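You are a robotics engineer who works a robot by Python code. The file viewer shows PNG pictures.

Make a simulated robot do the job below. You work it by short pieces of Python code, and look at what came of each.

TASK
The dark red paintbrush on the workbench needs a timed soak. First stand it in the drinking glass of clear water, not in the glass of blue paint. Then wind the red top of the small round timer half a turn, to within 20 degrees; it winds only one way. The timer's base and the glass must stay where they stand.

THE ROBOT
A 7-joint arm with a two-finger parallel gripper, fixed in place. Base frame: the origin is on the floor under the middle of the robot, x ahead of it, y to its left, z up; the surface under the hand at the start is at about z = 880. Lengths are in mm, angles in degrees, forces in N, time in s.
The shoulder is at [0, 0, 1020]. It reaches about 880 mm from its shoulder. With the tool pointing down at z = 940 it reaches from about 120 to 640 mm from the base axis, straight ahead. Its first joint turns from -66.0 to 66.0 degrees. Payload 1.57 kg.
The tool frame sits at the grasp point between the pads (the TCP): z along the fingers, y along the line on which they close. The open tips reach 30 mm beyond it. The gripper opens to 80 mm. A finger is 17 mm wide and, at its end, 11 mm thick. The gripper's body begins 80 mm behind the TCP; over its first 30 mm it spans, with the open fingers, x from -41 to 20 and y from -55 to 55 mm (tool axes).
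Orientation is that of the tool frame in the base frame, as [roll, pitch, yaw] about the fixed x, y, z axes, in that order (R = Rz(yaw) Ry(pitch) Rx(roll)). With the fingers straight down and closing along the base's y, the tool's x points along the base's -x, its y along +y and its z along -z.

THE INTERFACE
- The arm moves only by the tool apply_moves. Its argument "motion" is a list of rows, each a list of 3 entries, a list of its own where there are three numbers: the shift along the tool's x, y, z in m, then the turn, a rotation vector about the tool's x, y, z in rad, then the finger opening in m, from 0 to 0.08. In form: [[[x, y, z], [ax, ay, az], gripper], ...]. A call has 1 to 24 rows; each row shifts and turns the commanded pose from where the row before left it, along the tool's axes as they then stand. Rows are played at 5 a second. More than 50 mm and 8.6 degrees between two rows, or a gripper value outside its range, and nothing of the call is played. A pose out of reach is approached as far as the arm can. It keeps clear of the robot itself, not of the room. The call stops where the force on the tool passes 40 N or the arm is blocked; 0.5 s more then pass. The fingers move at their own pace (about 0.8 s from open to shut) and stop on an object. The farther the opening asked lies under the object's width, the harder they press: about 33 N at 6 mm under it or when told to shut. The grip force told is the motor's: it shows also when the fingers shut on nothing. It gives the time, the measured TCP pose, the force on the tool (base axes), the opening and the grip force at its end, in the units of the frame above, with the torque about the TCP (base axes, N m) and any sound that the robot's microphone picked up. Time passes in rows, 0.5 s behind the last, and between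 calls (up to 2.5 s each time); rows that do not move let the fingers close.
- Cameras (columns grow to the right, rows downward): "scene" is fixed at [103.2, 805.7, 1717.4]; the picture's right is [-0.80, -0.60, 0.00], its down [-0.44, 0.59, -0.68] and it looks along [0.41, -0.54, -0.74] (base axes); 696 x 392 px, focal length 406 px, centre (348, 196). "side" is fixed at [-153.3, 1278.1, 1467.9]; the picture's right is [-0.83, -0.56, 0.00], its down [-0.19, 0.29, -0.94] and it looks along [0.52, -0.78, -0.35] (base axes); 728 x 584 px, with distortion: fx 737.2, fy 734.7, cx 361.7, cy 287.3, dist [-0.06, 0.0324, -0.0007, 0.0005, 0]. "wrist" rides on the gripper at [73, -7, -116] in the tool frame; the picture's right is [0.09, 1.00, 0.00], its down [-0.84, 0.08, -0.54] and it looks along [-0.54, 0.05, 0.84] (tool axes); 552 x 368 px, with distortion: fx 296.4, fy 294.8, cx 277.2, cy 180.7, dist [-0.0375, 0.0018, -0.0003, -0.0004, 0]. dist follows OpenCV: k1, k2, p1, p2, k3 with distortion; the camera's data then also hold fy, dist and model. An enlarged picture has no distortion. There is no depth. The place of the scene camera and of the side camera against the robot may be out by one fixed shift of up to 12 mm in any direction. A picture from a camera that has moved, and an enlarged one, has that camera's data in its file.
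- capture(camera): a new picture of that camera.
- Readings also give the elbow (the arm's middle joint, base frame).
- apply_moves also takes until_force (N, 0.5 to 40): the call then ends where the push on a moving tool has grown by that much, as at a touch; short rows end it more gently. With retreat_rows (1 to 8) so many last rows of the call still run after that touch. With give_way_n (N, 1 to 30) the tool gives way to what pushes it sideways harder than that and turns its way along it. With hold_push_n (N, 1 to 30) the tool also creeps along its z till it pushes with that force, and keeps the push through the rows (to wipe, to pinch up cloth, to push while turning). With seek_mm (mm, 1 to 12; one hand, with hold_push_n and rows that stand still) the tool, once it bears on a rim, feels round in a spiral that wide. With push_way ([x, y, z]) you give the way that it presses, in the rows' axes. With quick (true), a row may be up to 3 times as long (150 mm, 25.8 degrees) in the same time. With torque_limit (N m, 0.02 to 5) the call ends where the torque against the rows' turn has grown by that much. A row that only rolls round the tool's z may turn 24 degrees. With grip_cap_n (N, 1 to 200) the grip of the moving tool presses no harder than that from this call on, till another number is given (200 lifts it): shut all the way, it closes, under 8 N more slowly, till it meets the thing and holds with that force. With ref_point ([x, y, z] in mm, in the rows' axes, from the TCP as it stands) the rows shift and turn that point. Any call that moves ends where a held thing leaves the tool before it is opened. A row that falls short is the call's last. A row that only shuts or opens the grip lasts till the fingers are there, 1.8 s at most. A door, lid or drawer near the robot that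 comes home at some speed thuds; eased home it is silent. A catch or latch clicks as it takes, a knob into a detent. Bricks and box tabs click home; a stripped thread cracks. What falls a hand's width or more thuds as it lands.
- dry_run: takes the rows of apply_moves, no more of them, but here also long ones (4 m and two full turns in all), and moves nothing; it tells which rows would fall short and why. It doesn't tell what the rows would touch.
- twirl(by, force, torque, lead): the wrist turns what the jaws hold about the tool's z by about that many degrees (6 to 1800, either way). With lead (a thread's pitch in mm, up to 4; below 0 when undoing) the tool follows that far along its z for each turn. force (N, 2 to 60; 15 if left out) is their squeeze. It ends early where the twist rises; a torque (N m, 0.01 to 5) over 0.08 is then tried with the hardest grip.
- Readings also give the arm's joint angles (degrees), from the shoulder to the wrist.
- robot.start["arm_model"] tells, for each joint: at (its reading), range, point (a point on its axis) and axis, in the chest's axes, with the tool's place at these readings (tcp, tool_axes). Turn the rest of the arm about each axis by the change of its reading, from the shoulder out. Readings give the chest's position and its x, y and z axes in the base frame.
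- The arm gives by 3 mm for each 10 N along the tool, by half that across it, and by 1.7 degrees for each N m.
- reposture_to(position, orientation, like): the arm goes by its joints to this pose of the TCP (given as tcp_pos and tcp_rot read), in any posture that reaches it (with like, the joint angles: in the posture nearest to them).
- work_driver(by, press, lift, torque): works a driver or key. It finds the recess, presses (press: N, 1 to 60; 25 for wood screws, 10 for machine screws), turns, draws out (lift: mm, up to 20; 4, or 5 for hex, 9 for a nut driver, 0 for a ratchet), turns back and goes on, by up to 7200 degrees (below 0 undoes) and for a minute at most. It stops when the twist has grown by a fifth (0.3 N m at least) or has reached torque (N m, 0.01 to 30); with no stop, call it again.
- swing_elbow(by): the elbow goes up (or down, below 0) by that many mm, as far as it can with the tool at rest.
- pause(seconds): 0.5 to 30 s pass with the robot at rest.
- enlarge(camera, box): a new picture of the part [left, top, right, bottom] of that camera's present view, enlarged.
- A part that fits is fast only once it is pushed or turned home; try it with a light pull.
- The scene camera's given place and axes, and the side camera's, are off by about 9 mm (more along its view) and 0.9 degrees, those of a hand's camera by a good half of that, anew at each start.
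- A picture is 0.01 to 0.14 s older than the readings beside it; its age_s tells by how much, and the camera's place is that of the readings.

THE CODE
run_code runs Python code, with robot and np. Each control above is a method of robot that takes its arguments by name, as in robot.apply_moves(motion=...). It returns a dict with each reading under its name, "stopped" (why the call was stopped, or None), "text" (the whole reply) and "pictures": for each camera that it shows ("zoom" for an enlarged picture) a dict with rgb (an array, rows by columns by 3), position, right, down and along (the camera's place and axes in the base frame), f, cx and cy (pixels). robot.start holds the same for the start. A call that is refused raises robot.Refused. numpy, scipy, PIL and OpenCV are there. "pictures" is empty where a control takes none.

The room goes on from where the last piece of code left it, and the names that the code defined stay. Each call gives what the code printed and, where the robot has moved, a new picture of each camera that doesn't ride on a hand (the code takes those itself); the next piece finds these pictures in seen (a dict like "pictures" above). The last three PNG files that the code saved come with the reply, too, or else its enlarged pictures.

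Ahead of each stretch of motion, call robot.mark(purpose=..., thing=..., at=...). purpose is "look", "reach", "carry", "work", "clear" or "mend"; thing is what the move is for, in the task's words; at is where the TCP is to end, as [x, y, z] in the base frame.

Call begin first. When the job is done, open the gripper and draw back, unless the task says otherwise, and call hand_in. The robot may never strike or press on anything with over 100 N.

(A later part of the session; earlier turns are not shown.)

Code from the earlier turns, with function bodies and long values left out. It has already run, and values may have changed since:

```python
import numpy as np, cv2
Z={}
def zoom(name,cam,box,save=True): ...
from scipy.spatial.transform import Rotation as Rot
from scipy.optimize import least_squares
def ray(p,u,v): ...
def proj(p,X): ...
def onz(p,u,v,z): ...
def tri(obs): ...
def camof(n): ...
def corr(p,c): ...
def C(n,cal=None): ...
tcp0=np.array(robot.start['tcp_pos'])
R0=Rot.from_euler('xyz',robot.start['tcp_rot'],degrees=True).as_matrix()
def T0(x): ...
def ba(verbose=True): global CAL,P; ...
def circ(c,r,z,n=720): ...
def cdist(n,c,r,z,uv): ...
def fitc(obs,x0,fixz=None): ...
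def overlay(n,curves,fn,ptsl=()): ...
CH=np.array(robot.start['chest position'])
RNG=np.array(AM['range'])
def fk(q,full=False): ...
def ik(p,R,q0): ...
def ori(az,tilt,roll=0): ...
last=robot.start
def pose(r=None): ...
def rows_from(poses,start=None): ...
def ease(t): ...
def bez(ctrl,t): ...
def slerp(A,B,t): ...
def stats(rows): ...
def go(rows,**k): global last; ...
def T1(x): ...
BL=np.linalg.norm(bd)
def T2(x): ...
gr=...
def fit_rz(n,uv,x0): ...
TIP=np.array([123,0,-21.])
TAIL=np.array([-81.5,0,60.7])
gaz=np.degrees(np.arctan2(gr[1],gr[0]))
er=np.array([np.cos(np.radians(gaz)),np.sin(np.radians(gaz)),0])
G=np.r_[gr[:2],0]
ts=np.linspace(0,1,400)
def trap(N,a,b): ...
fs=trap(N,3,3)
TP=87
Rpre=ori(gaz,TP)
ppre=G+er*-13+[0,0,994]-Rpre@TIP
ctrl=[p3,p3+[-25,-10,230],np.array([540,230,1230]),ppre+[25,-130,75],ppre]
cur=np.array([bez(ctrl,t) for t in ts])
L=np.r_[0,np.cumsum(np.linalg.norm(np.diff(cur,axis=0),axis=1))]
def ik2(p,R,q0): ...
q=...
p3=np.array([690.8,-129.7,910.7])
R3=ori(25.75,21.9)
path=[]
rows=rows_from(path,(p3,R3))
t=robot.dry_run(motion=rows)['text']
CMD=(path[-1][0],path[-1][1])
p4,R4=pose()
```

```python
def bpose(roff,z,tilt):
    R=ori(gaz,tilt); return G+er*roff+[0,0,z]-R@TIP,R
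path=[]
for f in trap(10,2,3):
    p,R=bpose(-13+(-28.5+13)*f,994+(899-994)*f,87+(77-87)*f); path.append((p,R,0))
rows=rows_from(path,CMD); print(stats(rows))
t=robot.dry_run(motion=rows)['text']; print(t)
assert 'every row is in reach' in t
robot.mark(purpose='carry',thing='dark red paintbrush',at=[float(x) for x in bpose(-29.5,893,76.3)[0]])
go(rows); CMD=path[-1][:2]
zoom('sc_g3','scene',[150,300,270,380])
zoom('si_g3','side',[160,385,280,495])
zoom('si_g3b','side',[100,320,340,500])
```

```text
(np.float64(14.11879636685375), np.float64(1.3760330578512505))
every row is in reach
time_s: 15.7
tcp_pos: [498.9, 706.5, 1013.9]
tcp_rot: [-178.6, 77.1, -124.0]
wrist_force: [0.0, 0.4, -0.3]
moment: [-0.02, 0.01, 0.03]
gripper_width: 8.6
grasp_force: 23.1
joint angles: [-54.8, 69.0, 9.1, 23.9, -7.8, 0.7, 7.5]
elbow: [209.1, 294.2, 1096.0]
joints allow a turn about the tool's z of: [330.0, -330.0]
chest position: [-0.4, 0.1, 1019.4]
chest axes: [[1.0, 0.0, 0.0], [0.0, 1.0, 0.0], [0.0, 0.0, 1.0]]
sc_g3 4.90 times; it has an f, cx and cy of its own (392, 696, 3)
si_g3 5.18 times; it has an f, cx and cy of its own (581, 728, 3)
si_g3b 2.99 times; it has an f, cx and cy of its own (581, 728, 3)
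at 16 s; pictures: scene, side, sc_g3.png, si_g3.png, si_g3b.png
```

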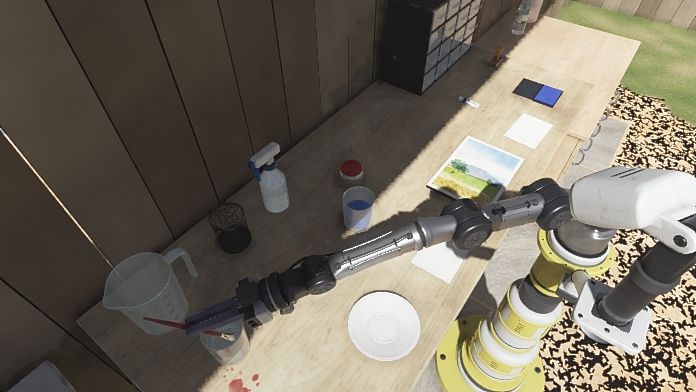

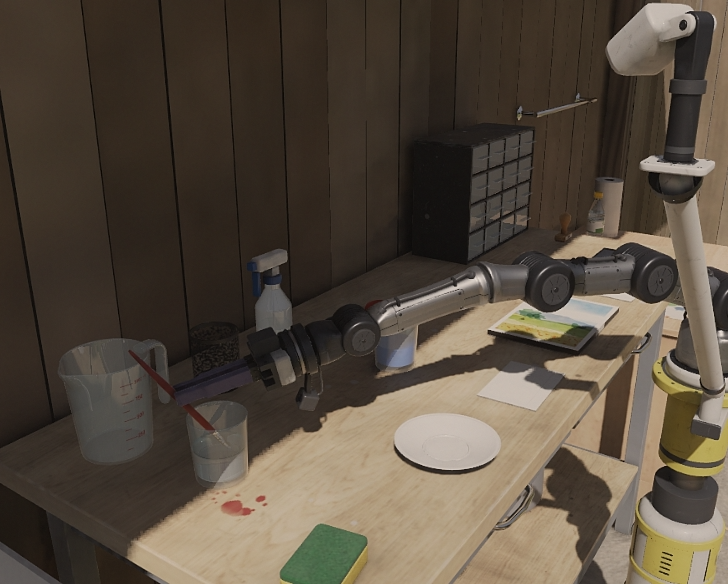

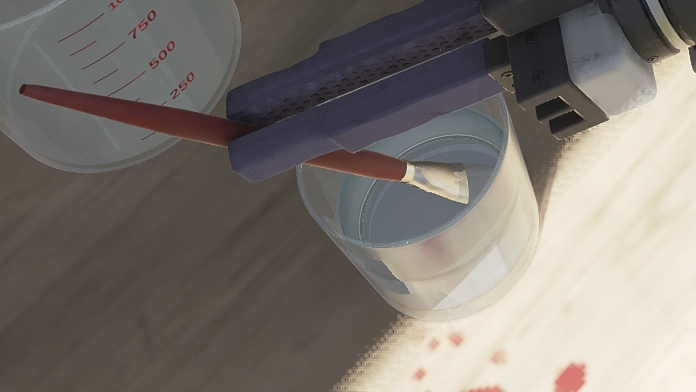

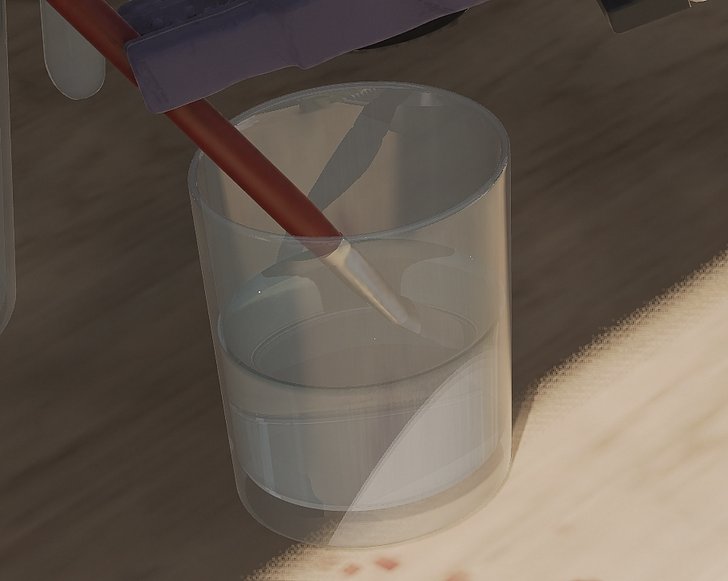

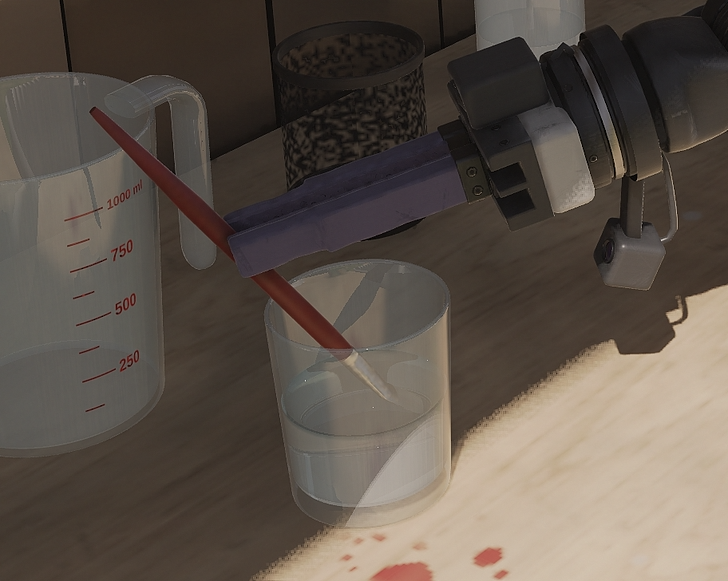

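```python
fe=tri([(C('sc_g3'),405,171),(C('si_g3'),333,248)]); ta=tri([(C('sc_g3'),22,89.5),(C('si_g3b'),92,109)]); print(fe,ta)
d=(ta[0]-fe[0]); d/=np.linalg.norm(d); tip=ta[0]-d*BL
et=np.cross([0,0,1],er)
def rel(X): return np.array([(X-G)@er,(X-G)@et,X[2]])
print('tip',rel(tip),'lean',np.degrees(np.arccos(d[2])),'at rim',rel(tip+d*(972.2-tip[2])/d[2]))
rim=circ(gr,37.7,972.2); print('gap',np.min(np.linalg.norm(np.cross(rim-tip,d),axis=1))-4.9)
```

```text
(array([492.2, 692.4, 946.5]), array([0.2, 0.2])) (array([ 546.2,  768.7, 1081.2]), array([0.2, 0.2]))
tip [-26.8  -1.9 900.3] lean 34.76098910392707 at rim [ 23.1  -1.9 972.2]
gap 7.001552589353592
at 16 s; pictures: none, as the robot has not moved
```

```python
path=[]
for f in [0.3,0.55,0.72,0.84,0.93,1.0]:
    p,R=bpose(-28.5-1.5*f,899-9*f,77-0.8*f); path.append((p,R,0))
rows=rows_from(path,CMD)
robot.mark(purpose='carry',thing='dark red paintbrush',at=[float(x) for x in path[-1][0]])
go(rows,until_force=1.5); CMD=path[-1][:2]
zoom('sc_g4','scene',[150,300,270,380])
zoom('si_g4','side',[160,385,280,495])
zoom('si_g4b','side',[100,320,340,500])
```

```text
time_s: 17.4
tcp_pos: [499.4, 706.2, 1006.2]
tcp_rot: [-179.5, 76.7, -124.9]
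wrist_force: [-0.2, -0.9, 0.8]
moment: [-0.01, 0.06, -0.02]
gripper_width: 8.5
grasp_force: 23.1
joint angles: [-54.8, 70.4, 7.3, 25.0, -6.9, 0.8, 6.8]
elbow: [205.5, 294.0, 1091.0]
joints allow a turn about the tool's z of: [330.0, -330.0]
chest position: [-0.4, 0.1, 1019.4]
chest axes: [[1.0, 0.0, 0.0], [0.0, 1.0, 0.0], [0.0, 0.0, 1.0]]
stopped in row 6: the force on the tool changed by as much as was asked; the commanded pose now lies on the row's line, as far along as the tool got
sc_g4 4.90 times; it has an f, cx and cy of its own (392, 696, 3)
si_g4 5.18 times; it has an f, cx and cy of its own (581, 728, 3)
si_g4b 2.99 times; it has an f, cx and cy of its own (581, 728, 3)
at 17 s; pictures: scene, side, sc_g4.png, si_g4.png, si_g4b.png
```

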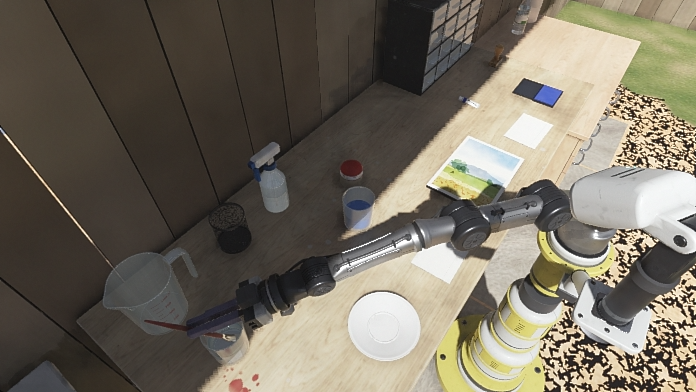

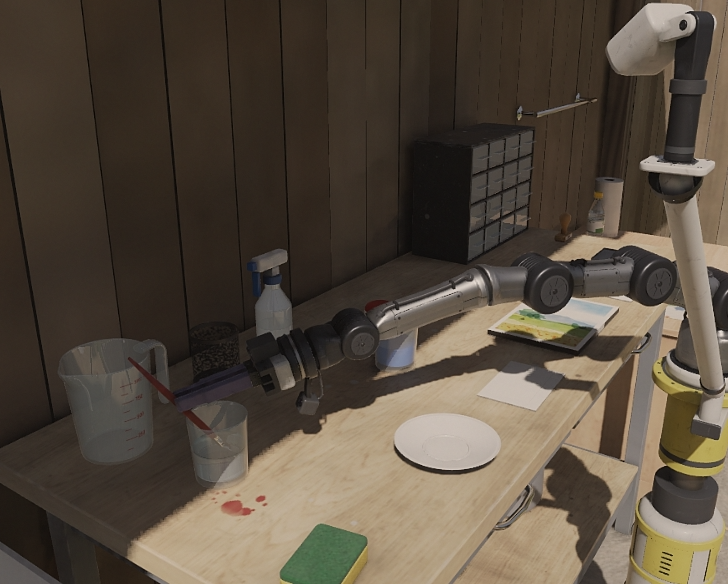

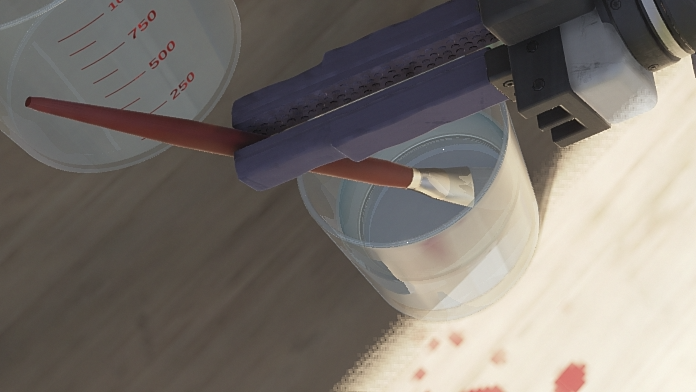

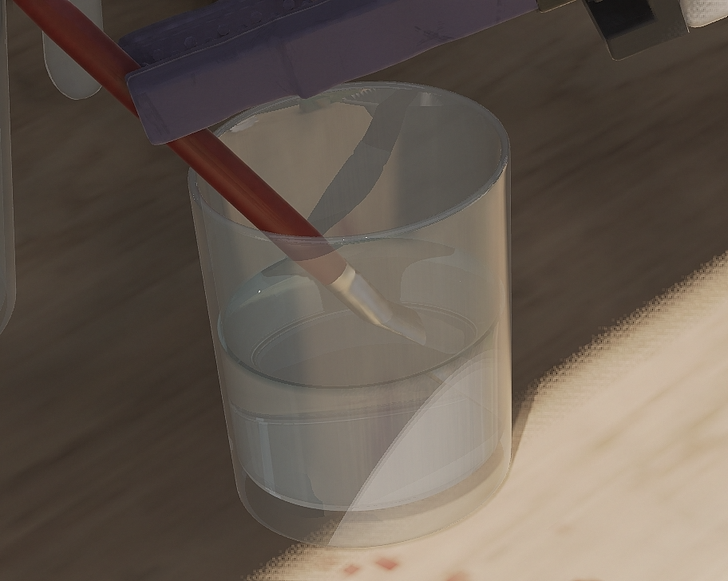

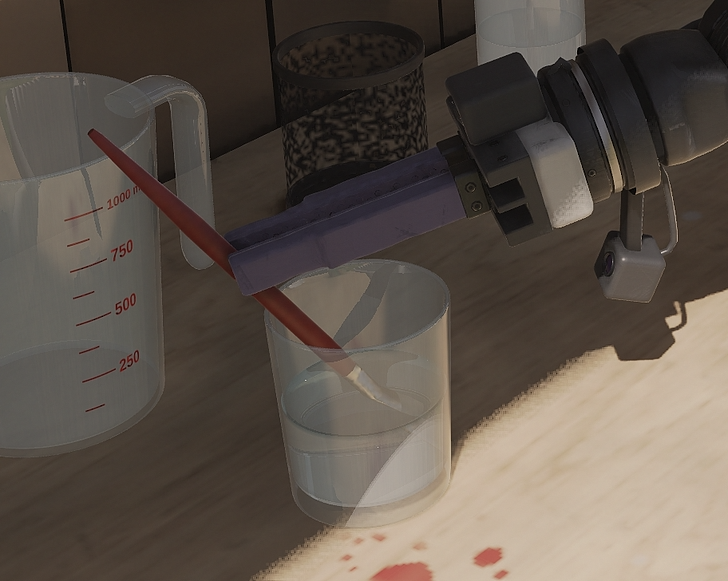

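```python
f=0.88
CMD=bpose(-28.5-1.5*f,899-9*f,77-0.8*f); print(CMD[0])
pc,Rc=CMD
back=-Rc[:,2]*75+np.array([0,0,22])
path=[(pc,Rc,22)]+[(pc+back*f,ori(gaz,76.3-4*f),22+28*f) for f in [0.1,0.33,0.62,0.87,1.0]]
rows=rows_from(path,CMD); rows[0][0]=[0,0,0]; rows[0][1]=[0,0,0]
robot.mark(purpose='clear',thing='dark red paintbrush',at=[float(x) for x in path[-1][0]])
go(rows); CMD=path[-1][:2]
zoom('sc_g5','scene',[150,300,270,380])
zoom('si_g5b','side',[100,320,340,500])
```

```text
[ 499.   705.3 1005.6]
time_s: 19.3
tcp_pos: [457.8, 647.1, 1044.2]
tcp_rot: [-179.8, 72.5, -125.1]
wrist_force: [0.6, -0.4, -0.3]
moment: [0.0, 0.02, -0.03]
gripper_width: 49.4
grasp_force: 0.0
joint angles: [-54.7, 36.3, 43.9, 27.4, -6.7, -0.1, 6.7]
elbow: [170.2, 240.7, 1173.5]
joints allow a turn about the tool's z of: [330.0, -330.0]
chest position: [-0.4, 0.1, 1019.4]
chest axes: [[1.0, 0.0, 0.0], [0.0, 1.0, 0.0], [0.0, 0.0, 1.0]]
sc_g5 4.90 times; it has an f, cx and cy of its own (392, 696, 3)
si_g5b 2.99 times; it has an f, cx and cy of its own (581, 728, 3)
at 19 s; pictures: scene, side, sc_g5.png, si_g5b.png
```

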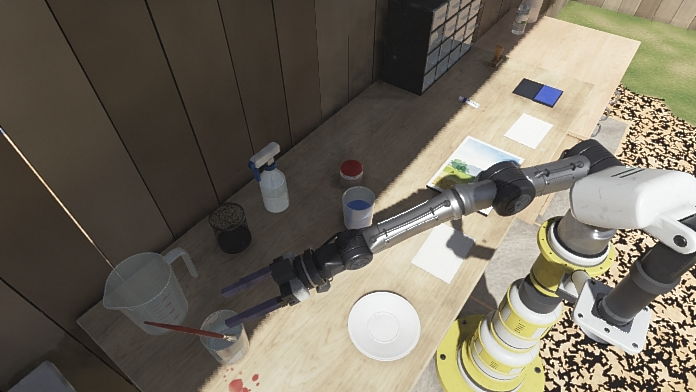

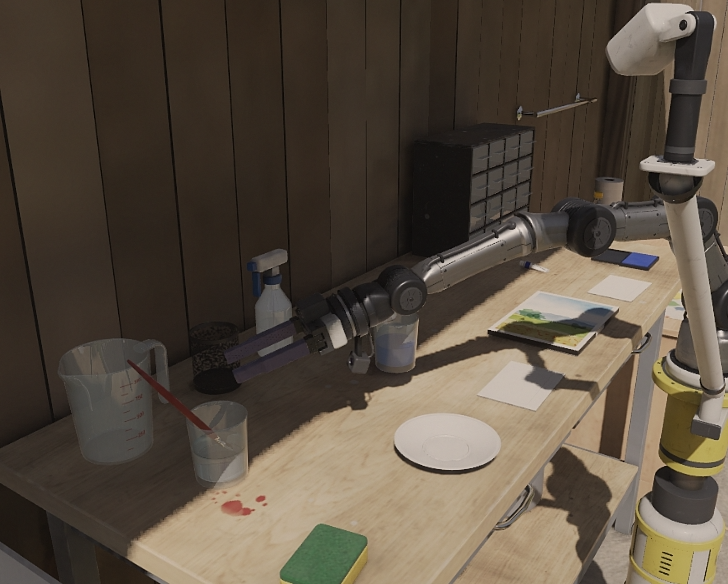

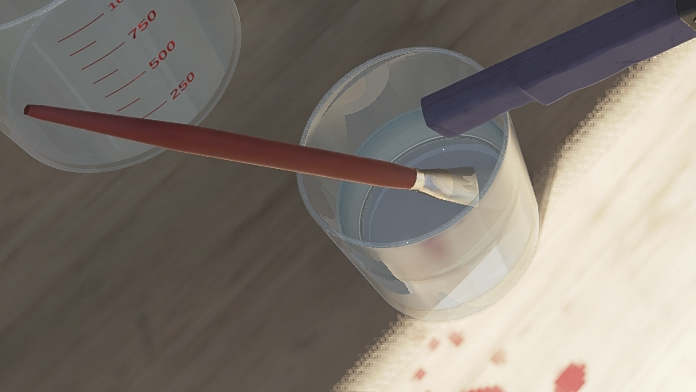

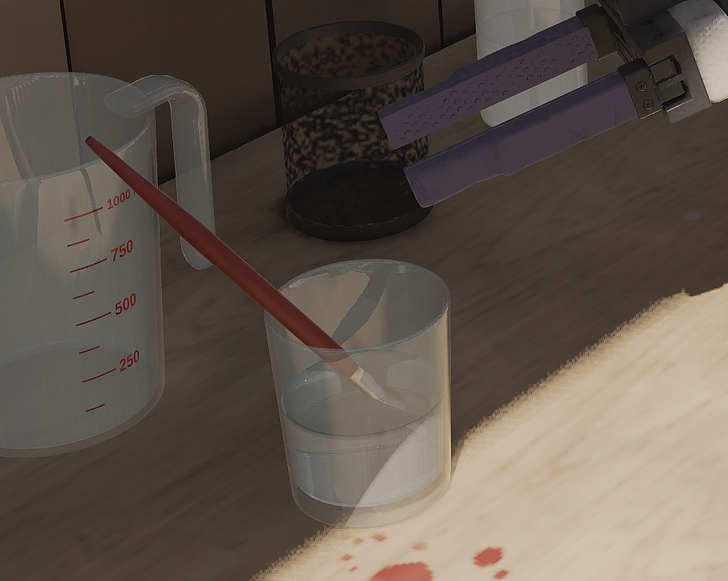

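```python
TC=np.array([572.5,162.4,0]); taz=np.degrees(np.arctan2(TC[1],TC[0]))
pt=TC+[0,0,1003]
pc,Rc=CMD; Rc=ori(gaz,72.4); CMD=(pc,Rc)
ctrl=[pc,pc+[-10,-130,55],pt+[-25,45,140],pt]
cur=np.array([bez(ctrl,t) for t in ts]); L=np.r_[0,np.cumsum(np.linalg.norm(np.diff(cur,axis=0),axis=1))]; print('len',L[-1])
path=[]
for f in trap(17,3,4):
    p=np.array([np.interp(f*L[-1],L,cur[:,i]) for i in range(3)])
    u=min(1,f/0.96); a=np.degrees(np.arctan2(p[1],p[0]))
    path.append((p,ori(a,72.4*(1-u),-45*ease(u)),min(80,50+60*f)))
rows=rows_from(path,CMD); print(stats(rows))
q=last['joint angles']
for p,R,g in path:
    q,e=ik2(p,R,q); print(p,p+R@[0,0,30],p+R@[100,0,-116],np.linalg.norm(p-R[:,2]*221-CH).round(),q,round(e,1))
ex=[(TC+[0,0,948],ori(taz,0,r),80) for r in [-45,15,75,135]]
print(robot.dry_run(motion=rows+rows_from(ex,path[-1][:2]))['text'])
```

```text
len 540.3205486250234
(np.float64(40.771725306464134), np.float64(6.710421312136244))
[ 456.5  638.6 1048.3] [ 473.   661.8 1038.7] [374.  523.2 990.7] 584.0 [-54.4  45.7  11.6  59.3  -0.2  -8.    0.2] 0.0
[ 456.2  621.1 1054.9] [ 472.8  643.6 1044. ] [ 371.2  504.4 1003.8] 577.0 [-53.7  45.3   6.   65.9  -0.3  -5.9  -0.1] 0.0
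[ 457.7  592.9 1064.1] [ 474.2  614.3 1051.2] [ 369.5  474.4 1023.7] 567.0 [-52.3  41.6   5.1  69.8  -1.3  -1.1  -0.2] 0.0
[ 462.1  553.7 1074.6] [ 478.6  573.4 1059.1] [ 371.   433.3 1049.2] 559.0 [-50.1  37.1   4.9  72.7   0.2   6.3  -4.4] 0.0
[ 468.5  514.4 1083.1] [ 484.7  532.1 1065.1] [ 376.1  392.6 1073.3] 555.0 [-47.6  33.6   4.8  74.    0.1  14.4  -8. ] 0.0
[ 476.4  474.9 1089.6] [ 492.1  490.5 1069.4] [ 384.1  352.8 1096. ] 555.0 [-44.9  31.1   4.8  73.9   0.1  22.7 -12.4] 0.0
[ 485.4  435.4 1094.3] [ 500.2  448.7 1071.9] [ 394.7  314.1 1117.1] 559.0 [-41.9  29.5   4.8  72.7   0.   31.2 -17.4] 0.0
[ 495.2  395.9 1096.9] [ 509.   407.  1072.6] [ 407.6  276.7 1136.2] 565.0 [-38.6  28.9   4.7  70.6   0.   39.7 -22.6] 0.0
[ 505.9  356.6 1097.1] [ 518.3  365.3 1071.2] [ 422.5  240.6 1152.4] 574.0 [-35.1  29.2   4.7  67.7   0.   48.  -27.9] 0.0
[ 517.2  317.5 1094.6] [ 527.9  324.1 1067.3] [ 439.2  206.  1164.8] 584.0 [-31.5  30.4   4.7  64.    0.   56.1 -32.9] 0.0
[ 529.1  279.  1088.5] [ 537.8  283.6 1060.1] [ 457.5  172.7 1172.2] 595.0 [-27.8  32.7   4.7  59.6   0.   64.  -37.3] 0.0
[ 541.4  241.7 1077.6] [ 547.8  244.5 1048.4] [ 476.7  141.  1173.1] 607.0 [-24.   35.9   4.7  54.6   0.   71.4 -41. ] 0.0
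[ 553.7  207.1 1060.1] [ 557.5  208.5 1030.4] [ 496.2  111.9 1165.5] 619.0 [-20.5  40.3   4.7  49.    0.   78.4 -43.6] 0.0
[ 562.8  183.7 1040.1] [ 564.3  184.3 1010.2] [ 511.1   92.8 1152. ] 628.0 [-18.1  44.6   4.7  44.1   0.   83.4 -44.8] 0.0
[ 568.5  170.5 1021.7] [568.5 170.5 991.7] [ 521.    82.5 1137.7] 634.0 [-16.7  48.1   4.8  40.5   0.   86.6 -45. ] 0.0
[ 571.4  164.4 1008.6] [571.4 164.4 978.6] [ 523.    76.9 1124.6] 631.0 [-16.   48.2   5.1  42.3   0.   84.3 -45. ] 0.0
[ 572.5  162.4 1003. ] [572.5 162.4 973. ] [ 523.8   75.1 1119. ] 630.0 [-15.8  48.4   5.1  43.2   0.   83.4 -45. ] 0.0
every row is in reach
at 19 s; pictures: scene, side
```

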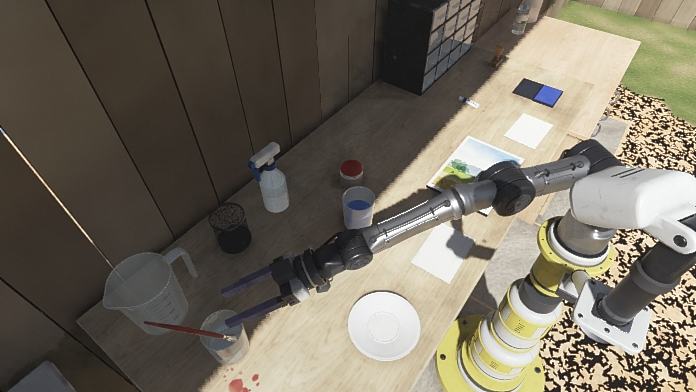

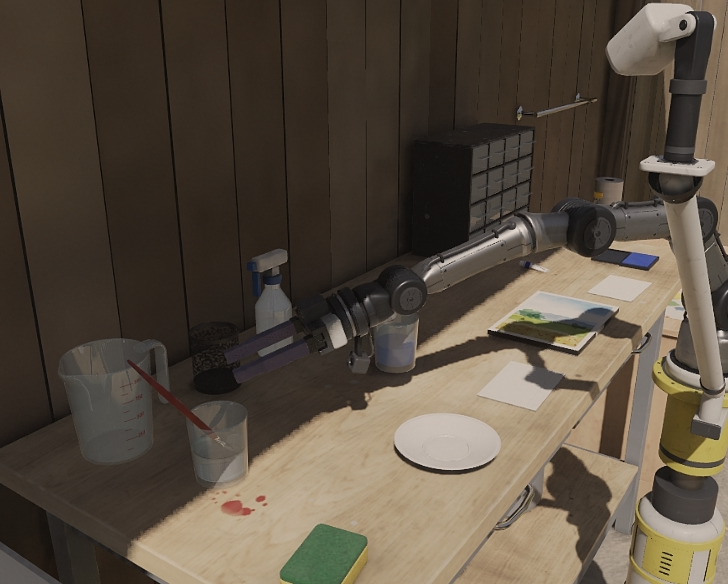

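```python
robot.mark(purpose='reach',thing='red top of the small round timer',at=[572.5,162.4,948.0])
go(rows); CMD=path[-1][:2]
zoom('w_t1','wrist',[200,40,370,180])
zoom('sc_t1','scene',[305,125,405,195])
zoom('si_t1','side',[330,260,440,350])
```

```text
time_s: 23.1
tcp_pos: [570.5, 162.4, 1007.2]
tcp_rot: [-179.8, -0.1, -118.9]
wrist_force: [0.2, 0.3, 0.2]
moment: [0.01, 0.01, -0.02]
gripper_width: 78.2
grasp_force: 0.0
joint angles: [-16.0, 46.2, 9.0, 41.0, -0.1, 83.8, -45.0]
elbow: [288.8, 83.6, 1231.5]
joints allow a turn about the tool's z of: [210.0, -120.0]
chest position: [-0.4, 0.1, 1019.4]
chest axes: [[1.0, 0.0, 0.0], [0.0, 1.0, 0.0], [0.0, 0.0, 1.0]]
w_t1 2.61 times; it has an f, cx and cy of its own (372, 552, 3)
sc_t1 5.60 times; it has an f, cx and cy of its own (392, 696, 3)
si_t1 6.43 times; it has an f, cx and cy of its own (581, 728, 3)
at 23 s; pictures: scene, side, w_t1.png, sc_t1.png, si_t1.png
```

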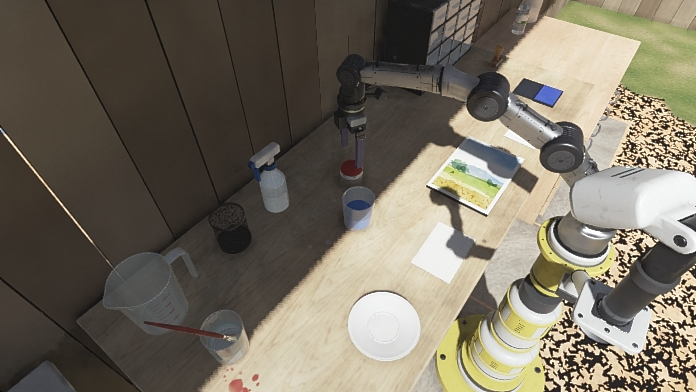

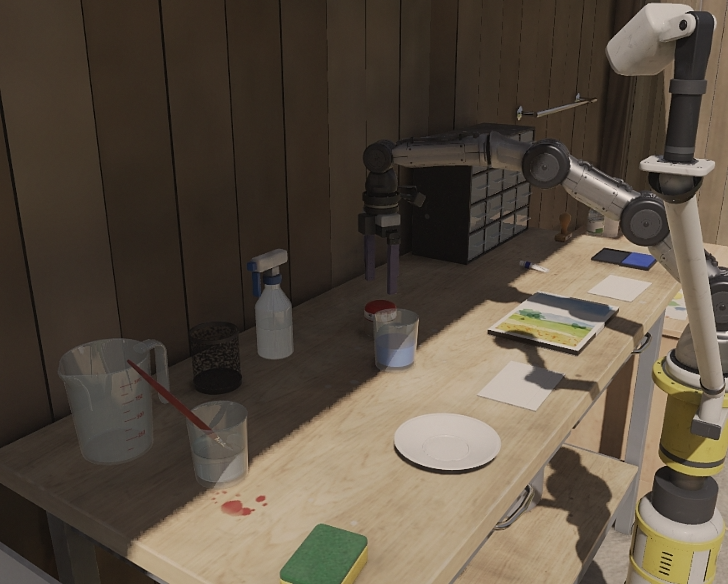

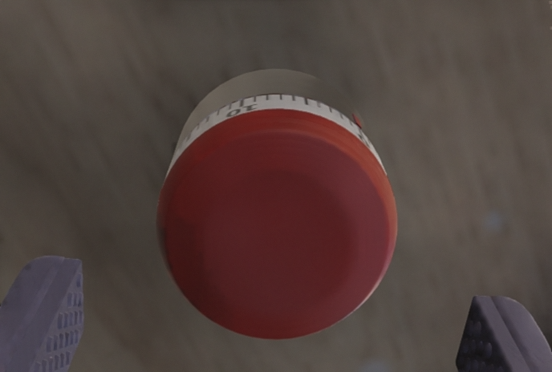

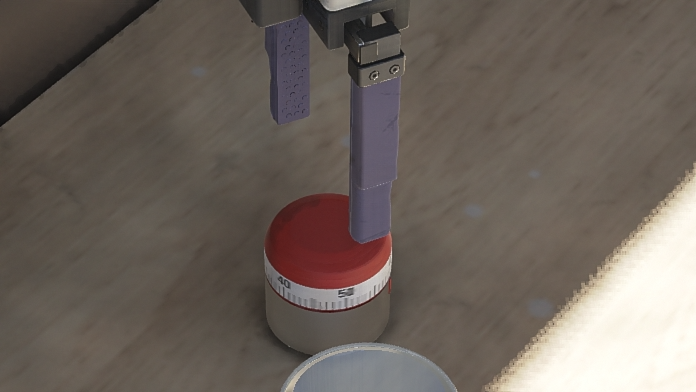

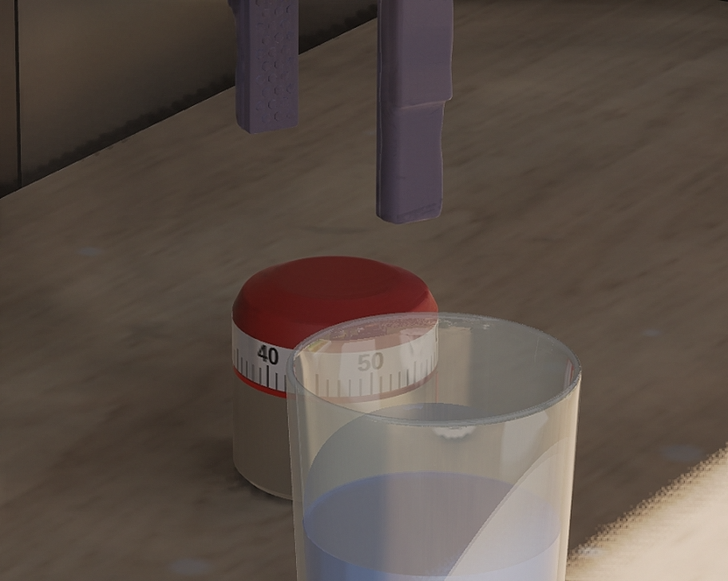

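```python
def camA(p): return np.stack([p['right'],p['down'],p['along']],1)
Aw=R0.T@camA(Z['w0']); tw=R0.T@(Z['w0']['position']-tcp0)
def tool_from(p):
    R=camA(p)@np.linalg.inv(Aw); U,_,Vt=np.linalg.svd(R); R=U@Vt
    return p['position']-R@tw,R
p5,R5=tool_from(Z['w_t1']); print(p5,Rot.from_matrix(R5).as_euler('xyz',degrees=True))
print(fitc([('sc_timer',[(252,168),(270,190),(300,204),(330,207),(360,202),(385,187),(398,167)]),('si_t1',[(233,320),(250,337),(275,346),(330,350),(380,347),(420,337)])],[572,162,31,930]))
print(fitc([('sc_timer',[(253,196),(275,220),(300,231),(330,233),(360,228),(385,212)]),('si_t1',[(235,371),(255,388),(280,396),(335,402),(380,399)])],[572,162,31,915]))
for z in [930,931,932]:
    print(z,fitc([('w_t1',[(277,109),(240,113),(205,130),(180,155),(320,117),(355,137),(378,163)])],[572,162,31],z), fitc([('w_t1',[(157,222),(397,222),(277,109),(205,130),(355,137)])],[572,162,31],z)[0])
print('finger far',tri([(C('sc_t1'),293.5,121),(C('si_t1'),274,130)]),p5+R5@[0,-39.1,30])
print('finger near',tri([(C('sc_t1'),375,238),(C('si_t1'),417,219)]),p5+R5@[0,47,30])
ptr=onz(C('w_t1'),358,119,910); print('pointer',ptr,np.degrees(np.arctan2(ptr[1]-162.4,ptr[0]-572.5))%360)
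t10=onz(C('w_t1'),242,110,927); print('10',np.degrees(np.arctan2(t10[1]-162.4,t10[0]-572.5))%360)
overlay('w_t1',[circ(TC,31.2,882),circ(TC,31.2,916),circ(TC,31.2,931),circ(TC,27,938)],'a.png')
```

```text
[ 571.2  163.8 1006.1] [-180.    -0.1 -118.8]
(array([571.7, 163.5,  31.8, 931.1]), array([-0.3, -0.3, -0.1,  0. ,  0.5,  0.2, -0.2, -0.4,  0.8,  1.1, -1.1, -0.6,  0.5]))
(array([571.9, 163.1,  31.3, 914.5]), array([ 0.3, -0. ,  0.2, -0.4,  0.2, -0.1, -0.3,  0.2, -0.1, -0.2,  0.3]))
930 (array([570.4, 164.6,  30.6]), array([-0.1,  0.2,  0.1, -0.1, -0.1, -0. ,  0.1])) [570.2 165.   30.9]
931 (array([570.3, 164.2,  30.5]), array([-0.1,  0.2,  0.1, -0.1, -0.1, -0. ,  0.1])) [570.1 164.6  30.7]
932 (array([570.1, 163.8,  30.3]), array([-0.1,  0.2,  0.1, -0.1, -0.1, -0. ,  0.1])) [569.9 164.3  30.6]
finger far (array([607.5, 143. , 976.2]), array([0.1, 0.1])) [605.4 144.9 976.1]
finger near (array([528.9, 185.9, 976.6]), array([0.3, 0.3])) [530.  186.4 976.1]
pointer [541.2 152.2 910. ] 198.10100420553735
10 257.4171602683676
at 23 s; pictures: a.png
```

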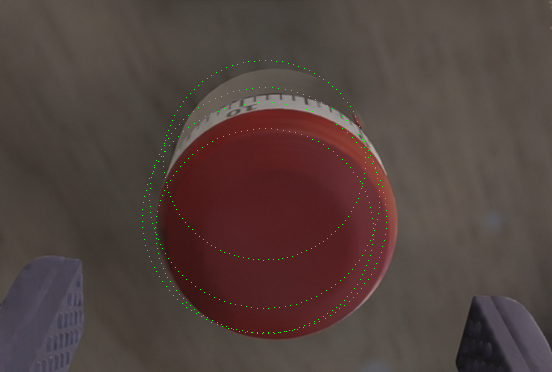

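```python
tg=p5+np.array([-0.5,0.6,-57.5])
path=[(p5+(tg-p5)*f,R5,78) for f in [0.18,0.48,0.76,0.93,1.0]]+[(tg,R5,70),(tg,R5,52),(tg,R5,52),(tg,R5,52)]
robot.mark(purpose='reach',thing='red top of the small round timer',at=[float(x) for x in tg])
go(rows_from(path,(p5,R5)),grip_cap_n=22)
zoom('w_t2','wrist',[170,70,390,250])
zoom('sc_t3','scene',[310,140,400,200])
zoom('si_t3','side',[330,260,440,350])
```

```text
time_s: 26.0
tcp_pos: [571.8, 163.5, 948.5]
tcp_rot: [-179.9, -0.1, -119.4]
wrist_force: [-0.1, 0.2, 0.9]
mean force: [-0.03, 0.12, -0.17]
moment: [-0.01, 0.04, -0.02]
gripper_width: 61.1
grasp_force: 19.7
joint angles: [-16.1, 46.2, 13.7, 45.1, -0.2, 75.0, -44.5]
elbow: [296.0, 84.4, 1217.2]
joints allow a turn about the tool's z of: [210.0, -120.0]
chest position: [-0.4, 0.1, 1019.4]
chest axes: [[1.0, 0.0, 0.0], [0.0, 1.0, 0.0], [0.0, 0.0, 1.0]]
w_t2 2.04 times; it has an f, cx and cy of its own (372, 552, 3)
sc_t3 6.53 times; it has an f, cx and cy of its own (392, 696, 3)
si_t3 6.43 times; it has an f, cx and cy of its own (581, 728, 3)
at 26 s; pictures: scene, side, w_t2.png, sc_t3.png, si_t3.png
```

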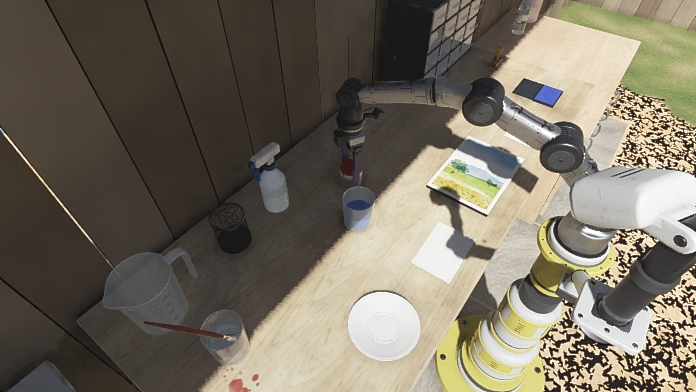

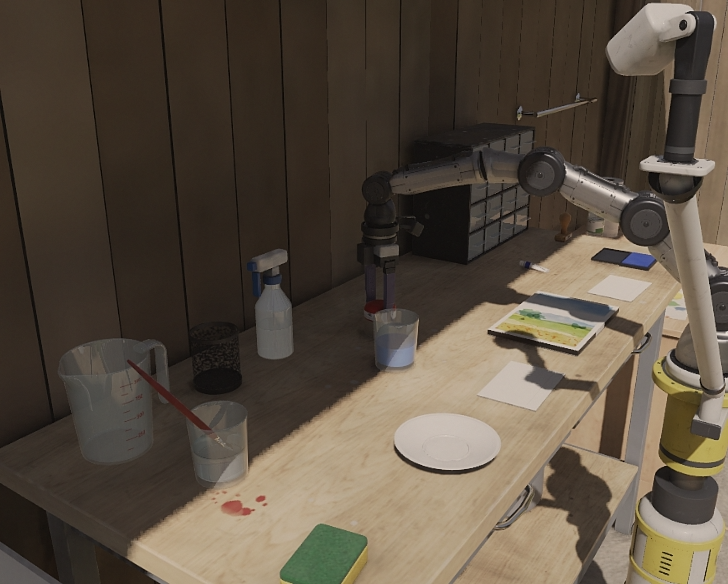

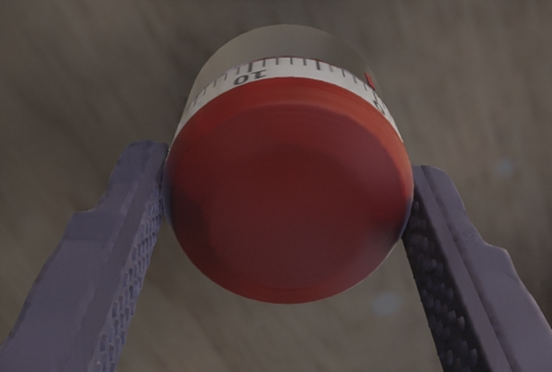

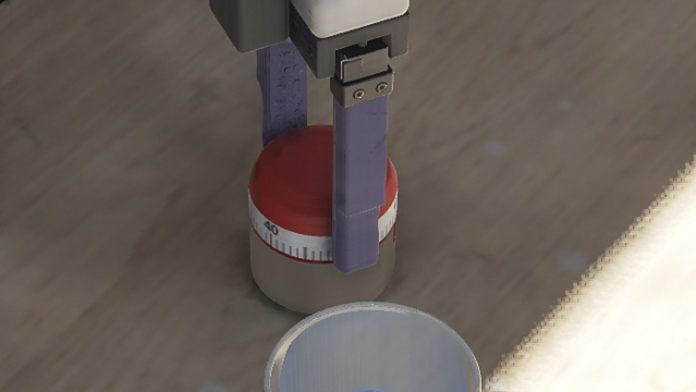

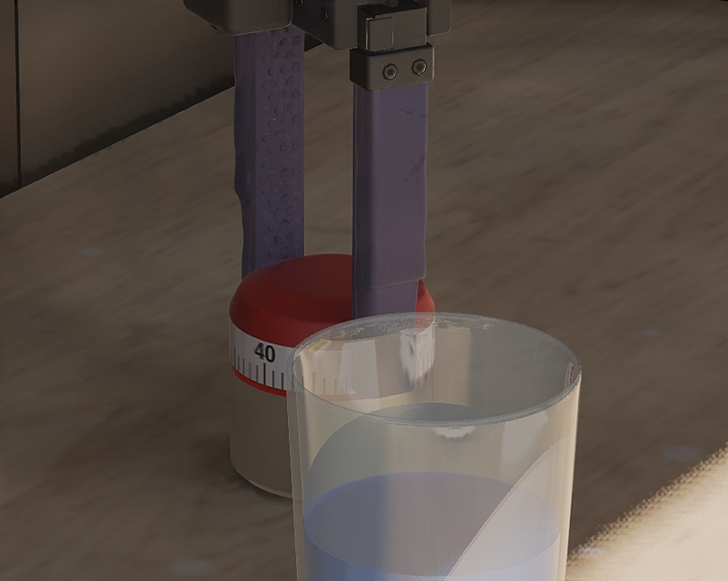

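```python
robot.mark(purpose='work',thing='red top of the small round timer',at=[571.8,163.5,948.0])
def roll(d,g=52): return [[0,0,0],[0,0,float(np.radians(d))],g/1000]
yaw_start=last['tcp_rot'][2]
go([roll(0),roll(0),roll(0)]+[roll(d) for d in [5,10,10,10,5]],hold_push_n=10,torque_limit=0.5)
zoom('w_t4','wrist',[170,70,390,250])
zoom('sc_t4','scene',[310,140,400,200])
zoom('si_t4','side',[330,260,440,350])
```

```text
time_s: 28.0
tcp_pos: [573.6, 164.5, 947.4]
tcp_rot: [-179.9, 0.1, -158.8]
wrist_force: [-0.1, -2.0, 8.9]
moment: [-0.02, 0.18, 0.03]
gripper_width: 61.1
grasp_force: 19.2
joint angles: [-16.0, 46.5, 13.4, 44.9, -0.2, 75.2, -5.1]
elbow: [295.4, 84.7, 1216.3]
joints allow a turn about the tool's z of: [170.0, -160.0]
chest position: [-0.5, 0.0, 1019.4]
chest axes: [[1.0, 0.0, 0.0001], [0.0, 1.0, 0.0001], [-0.0001, -0.0001, 1.0]]
w_t4 2.04 times; it has an f, cx and cy of its own (372, 552, 3)
sc_t4 6.53 times; it has an f, cx and cy of its own (392, 696, 3)
si_t4 6.43 times; it has an f, cx and cy of its own (581, 728, 3)
at 28 s; pictures: scene, side, w_t4.png, sc_t4.png, si_t4.png
```

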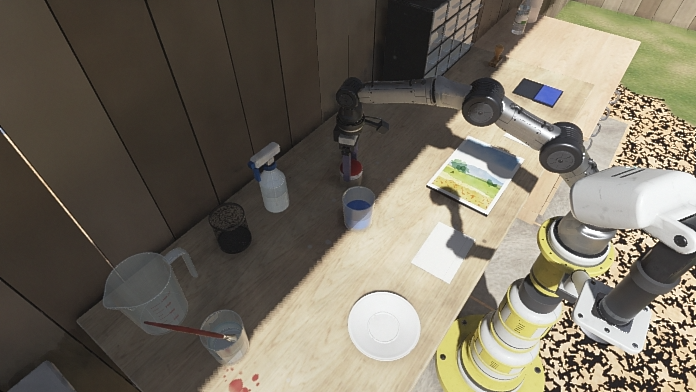

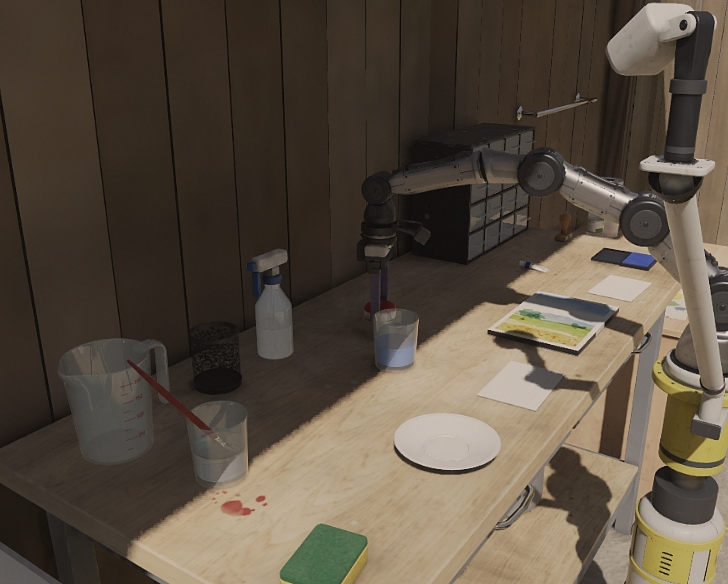

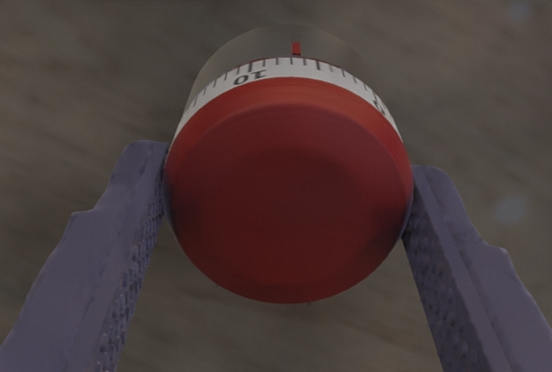

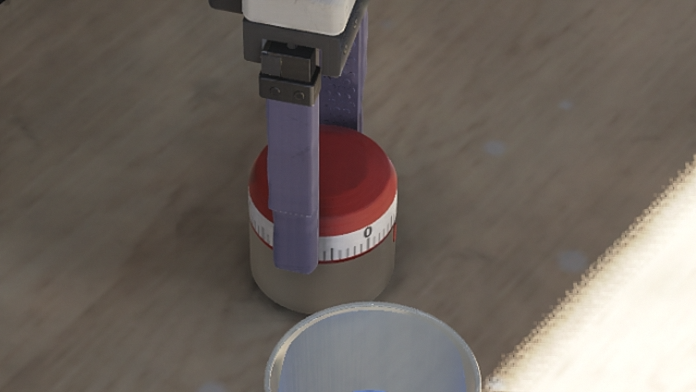

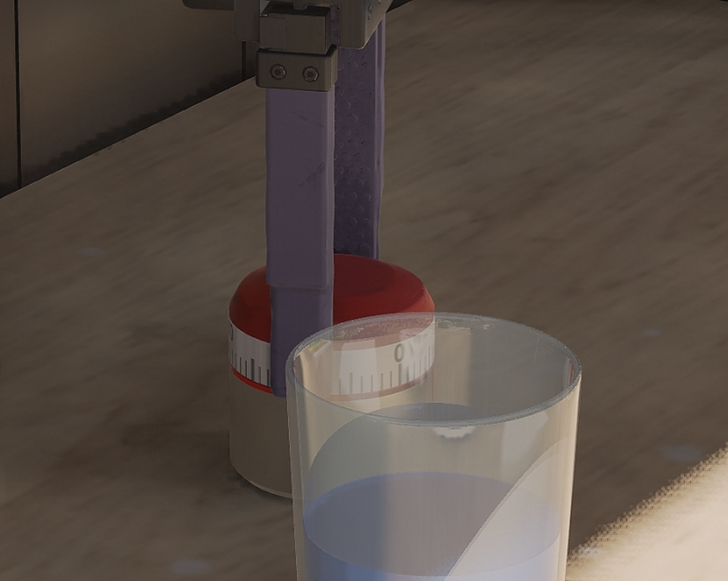

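```python
robot.mark(purpose='work',thing='red top of the small round timer',at=[572.0,163.5,947.5])
steps=[5,10]+[12]*9+[10,5,3]; print(sum(steps))
go([roll(d) for d in steps],torque_limit=0.5)
print('turned',(yaw_start-last['tcp_rot'][2])%360)
zoom('w_t5','wrist',[170,70,390,250])
zoom('sc_t5','scene',[310,140,400,200])
zoom('si_t5','side',[330,260,440,350])
```

```text
141
time_s: 31.1
tcp_pos: [572.6, 164.6, 947.6]
tcp_rot: [-179.9, 0.2, 60.2]
wrist_force: [-3.5, -1.5, 8.6]
moment: [-0.04, 0.2, 0.05]
gripper_width: 61.1
grasp_force: 19.3
joint angles: [-16.0, 46.7, 13.0, 45.1, 0.0, 75.4, 135.8]
elbow: [296.2, 81.9, 1216.0]
joints allow a turn about the tool's z of: [30.0, -300.0]
chest position: [-0.6, 0.1, 1019.4]
chest axes: [[1.0, 0.0, 0.0002], [0.0, 1.0, 0.0001], [-0.0002, -0.0001, 1.0]]
turned 180.39999999999998
w_t5 2.04 times; it has an f, cx and cy of its own (372, 552, 3)
sc_t5 6.53 times; it has an f, cx and cy of its own (392, 696, 3)
si_t5 6.43 times; it has an f, cx and cy of its own (581, 728, 3)
at 31 s; pictures: scene, side, w_t5.png, sc_t5.png, si_t5.png
```

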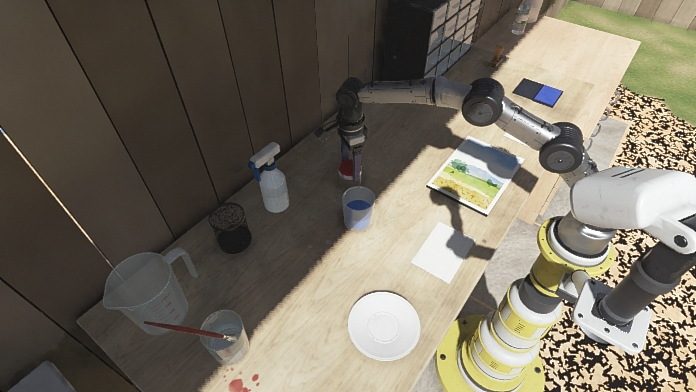

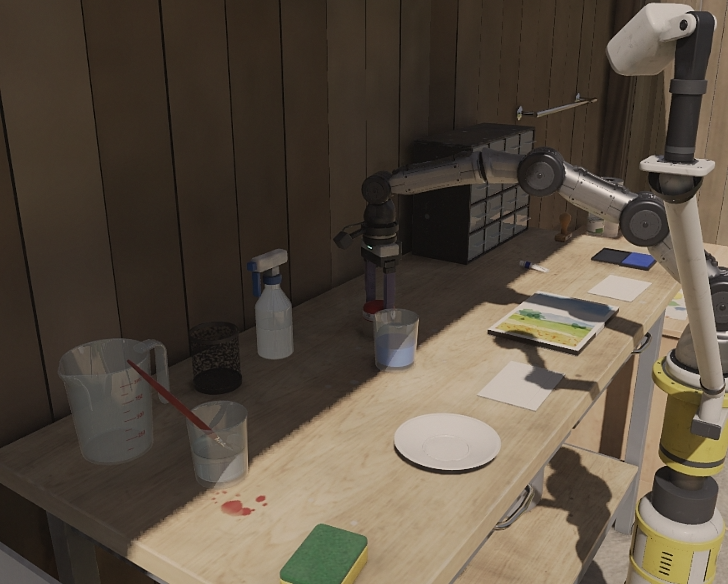

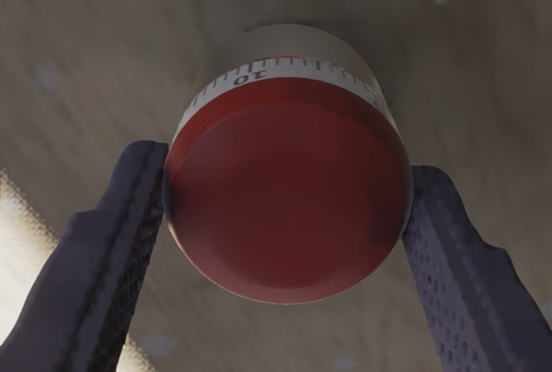

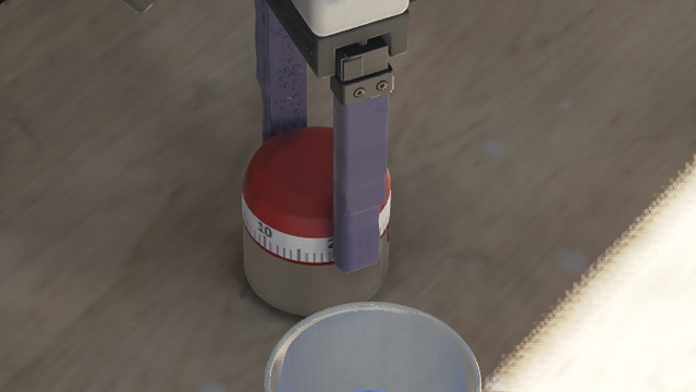

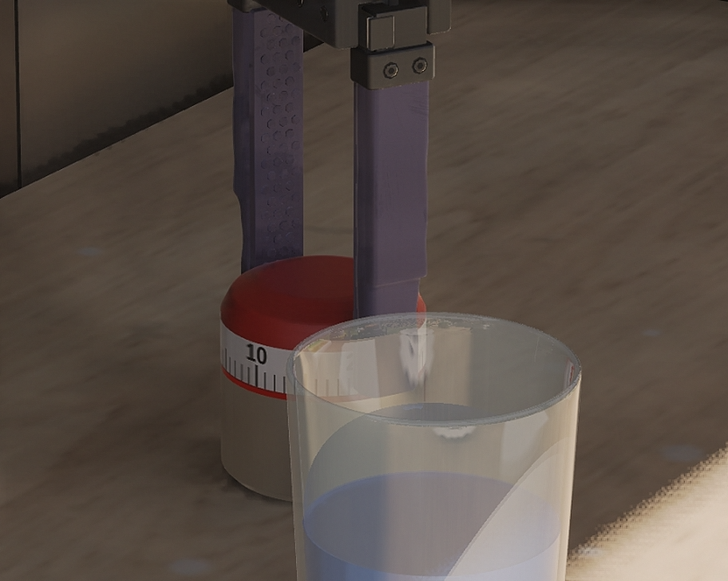

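```python
p6,R6=pose()
end=p6+np.array([-50,-25,150])
ctrl=[p6+[0,0,2.5],p6+[0,0,100],end]
path=[(p6+[0,0,2.5],R6,70),(p6+[0,0,2.5],R6,80)]+[(bez(ctrl,t),R6,80) for t in [0.04,0.14,0.3,0.5,0.72,0.9,1.0]]
robot.mark(purpose='clear',thing='red top of the small round timer',at=[float(x) for x in end])
go(rows_from(path))
zoom('sc_t6','scene',[310,145,400,205])
zoom('si_t6','side',[345,285,445,380])
zoom('si_g6','side',[100,320,340,500])
```

```text
time_s: 33.5
tcp_pos: [522.2, 139.5, 1090.2]
tcp_rot: [180.0, 0.1, 59.8]
wrist_force: [0.2, 0.4, 0.4]
moment: [0.01, 0.0, 0.04]
gripper_width: 80.1
grasp_force: 0.1
joint angles: [-14.9, 34.2, 8.2, 48.9, 0.0, 88.6, 135.3]
elbow: [241.4, 61.1, 1288.2]
joints allow a turn about the tool's z of: [30.0, -300.0]
chest position: [-0.4, 0.1, 1019.4]
chest axes: [[1.0, 0.0, 0.0], [0.0, 1.0, 0.0], [0.0, 0.0, 1.0]]
sc_t6 6.53 times; it has an f, cx and cy of its own (392, 696, 3)
si_t6 6.09 times; it has an f, cx and cy of its own (581, 728, 3)
si_g6 2.99 times; it has an f, cx and cy of its own (581, 728, 3)
at 33 s; pictures: scene, side, sc_t6.png, si_t6.png, si_g6.png
```

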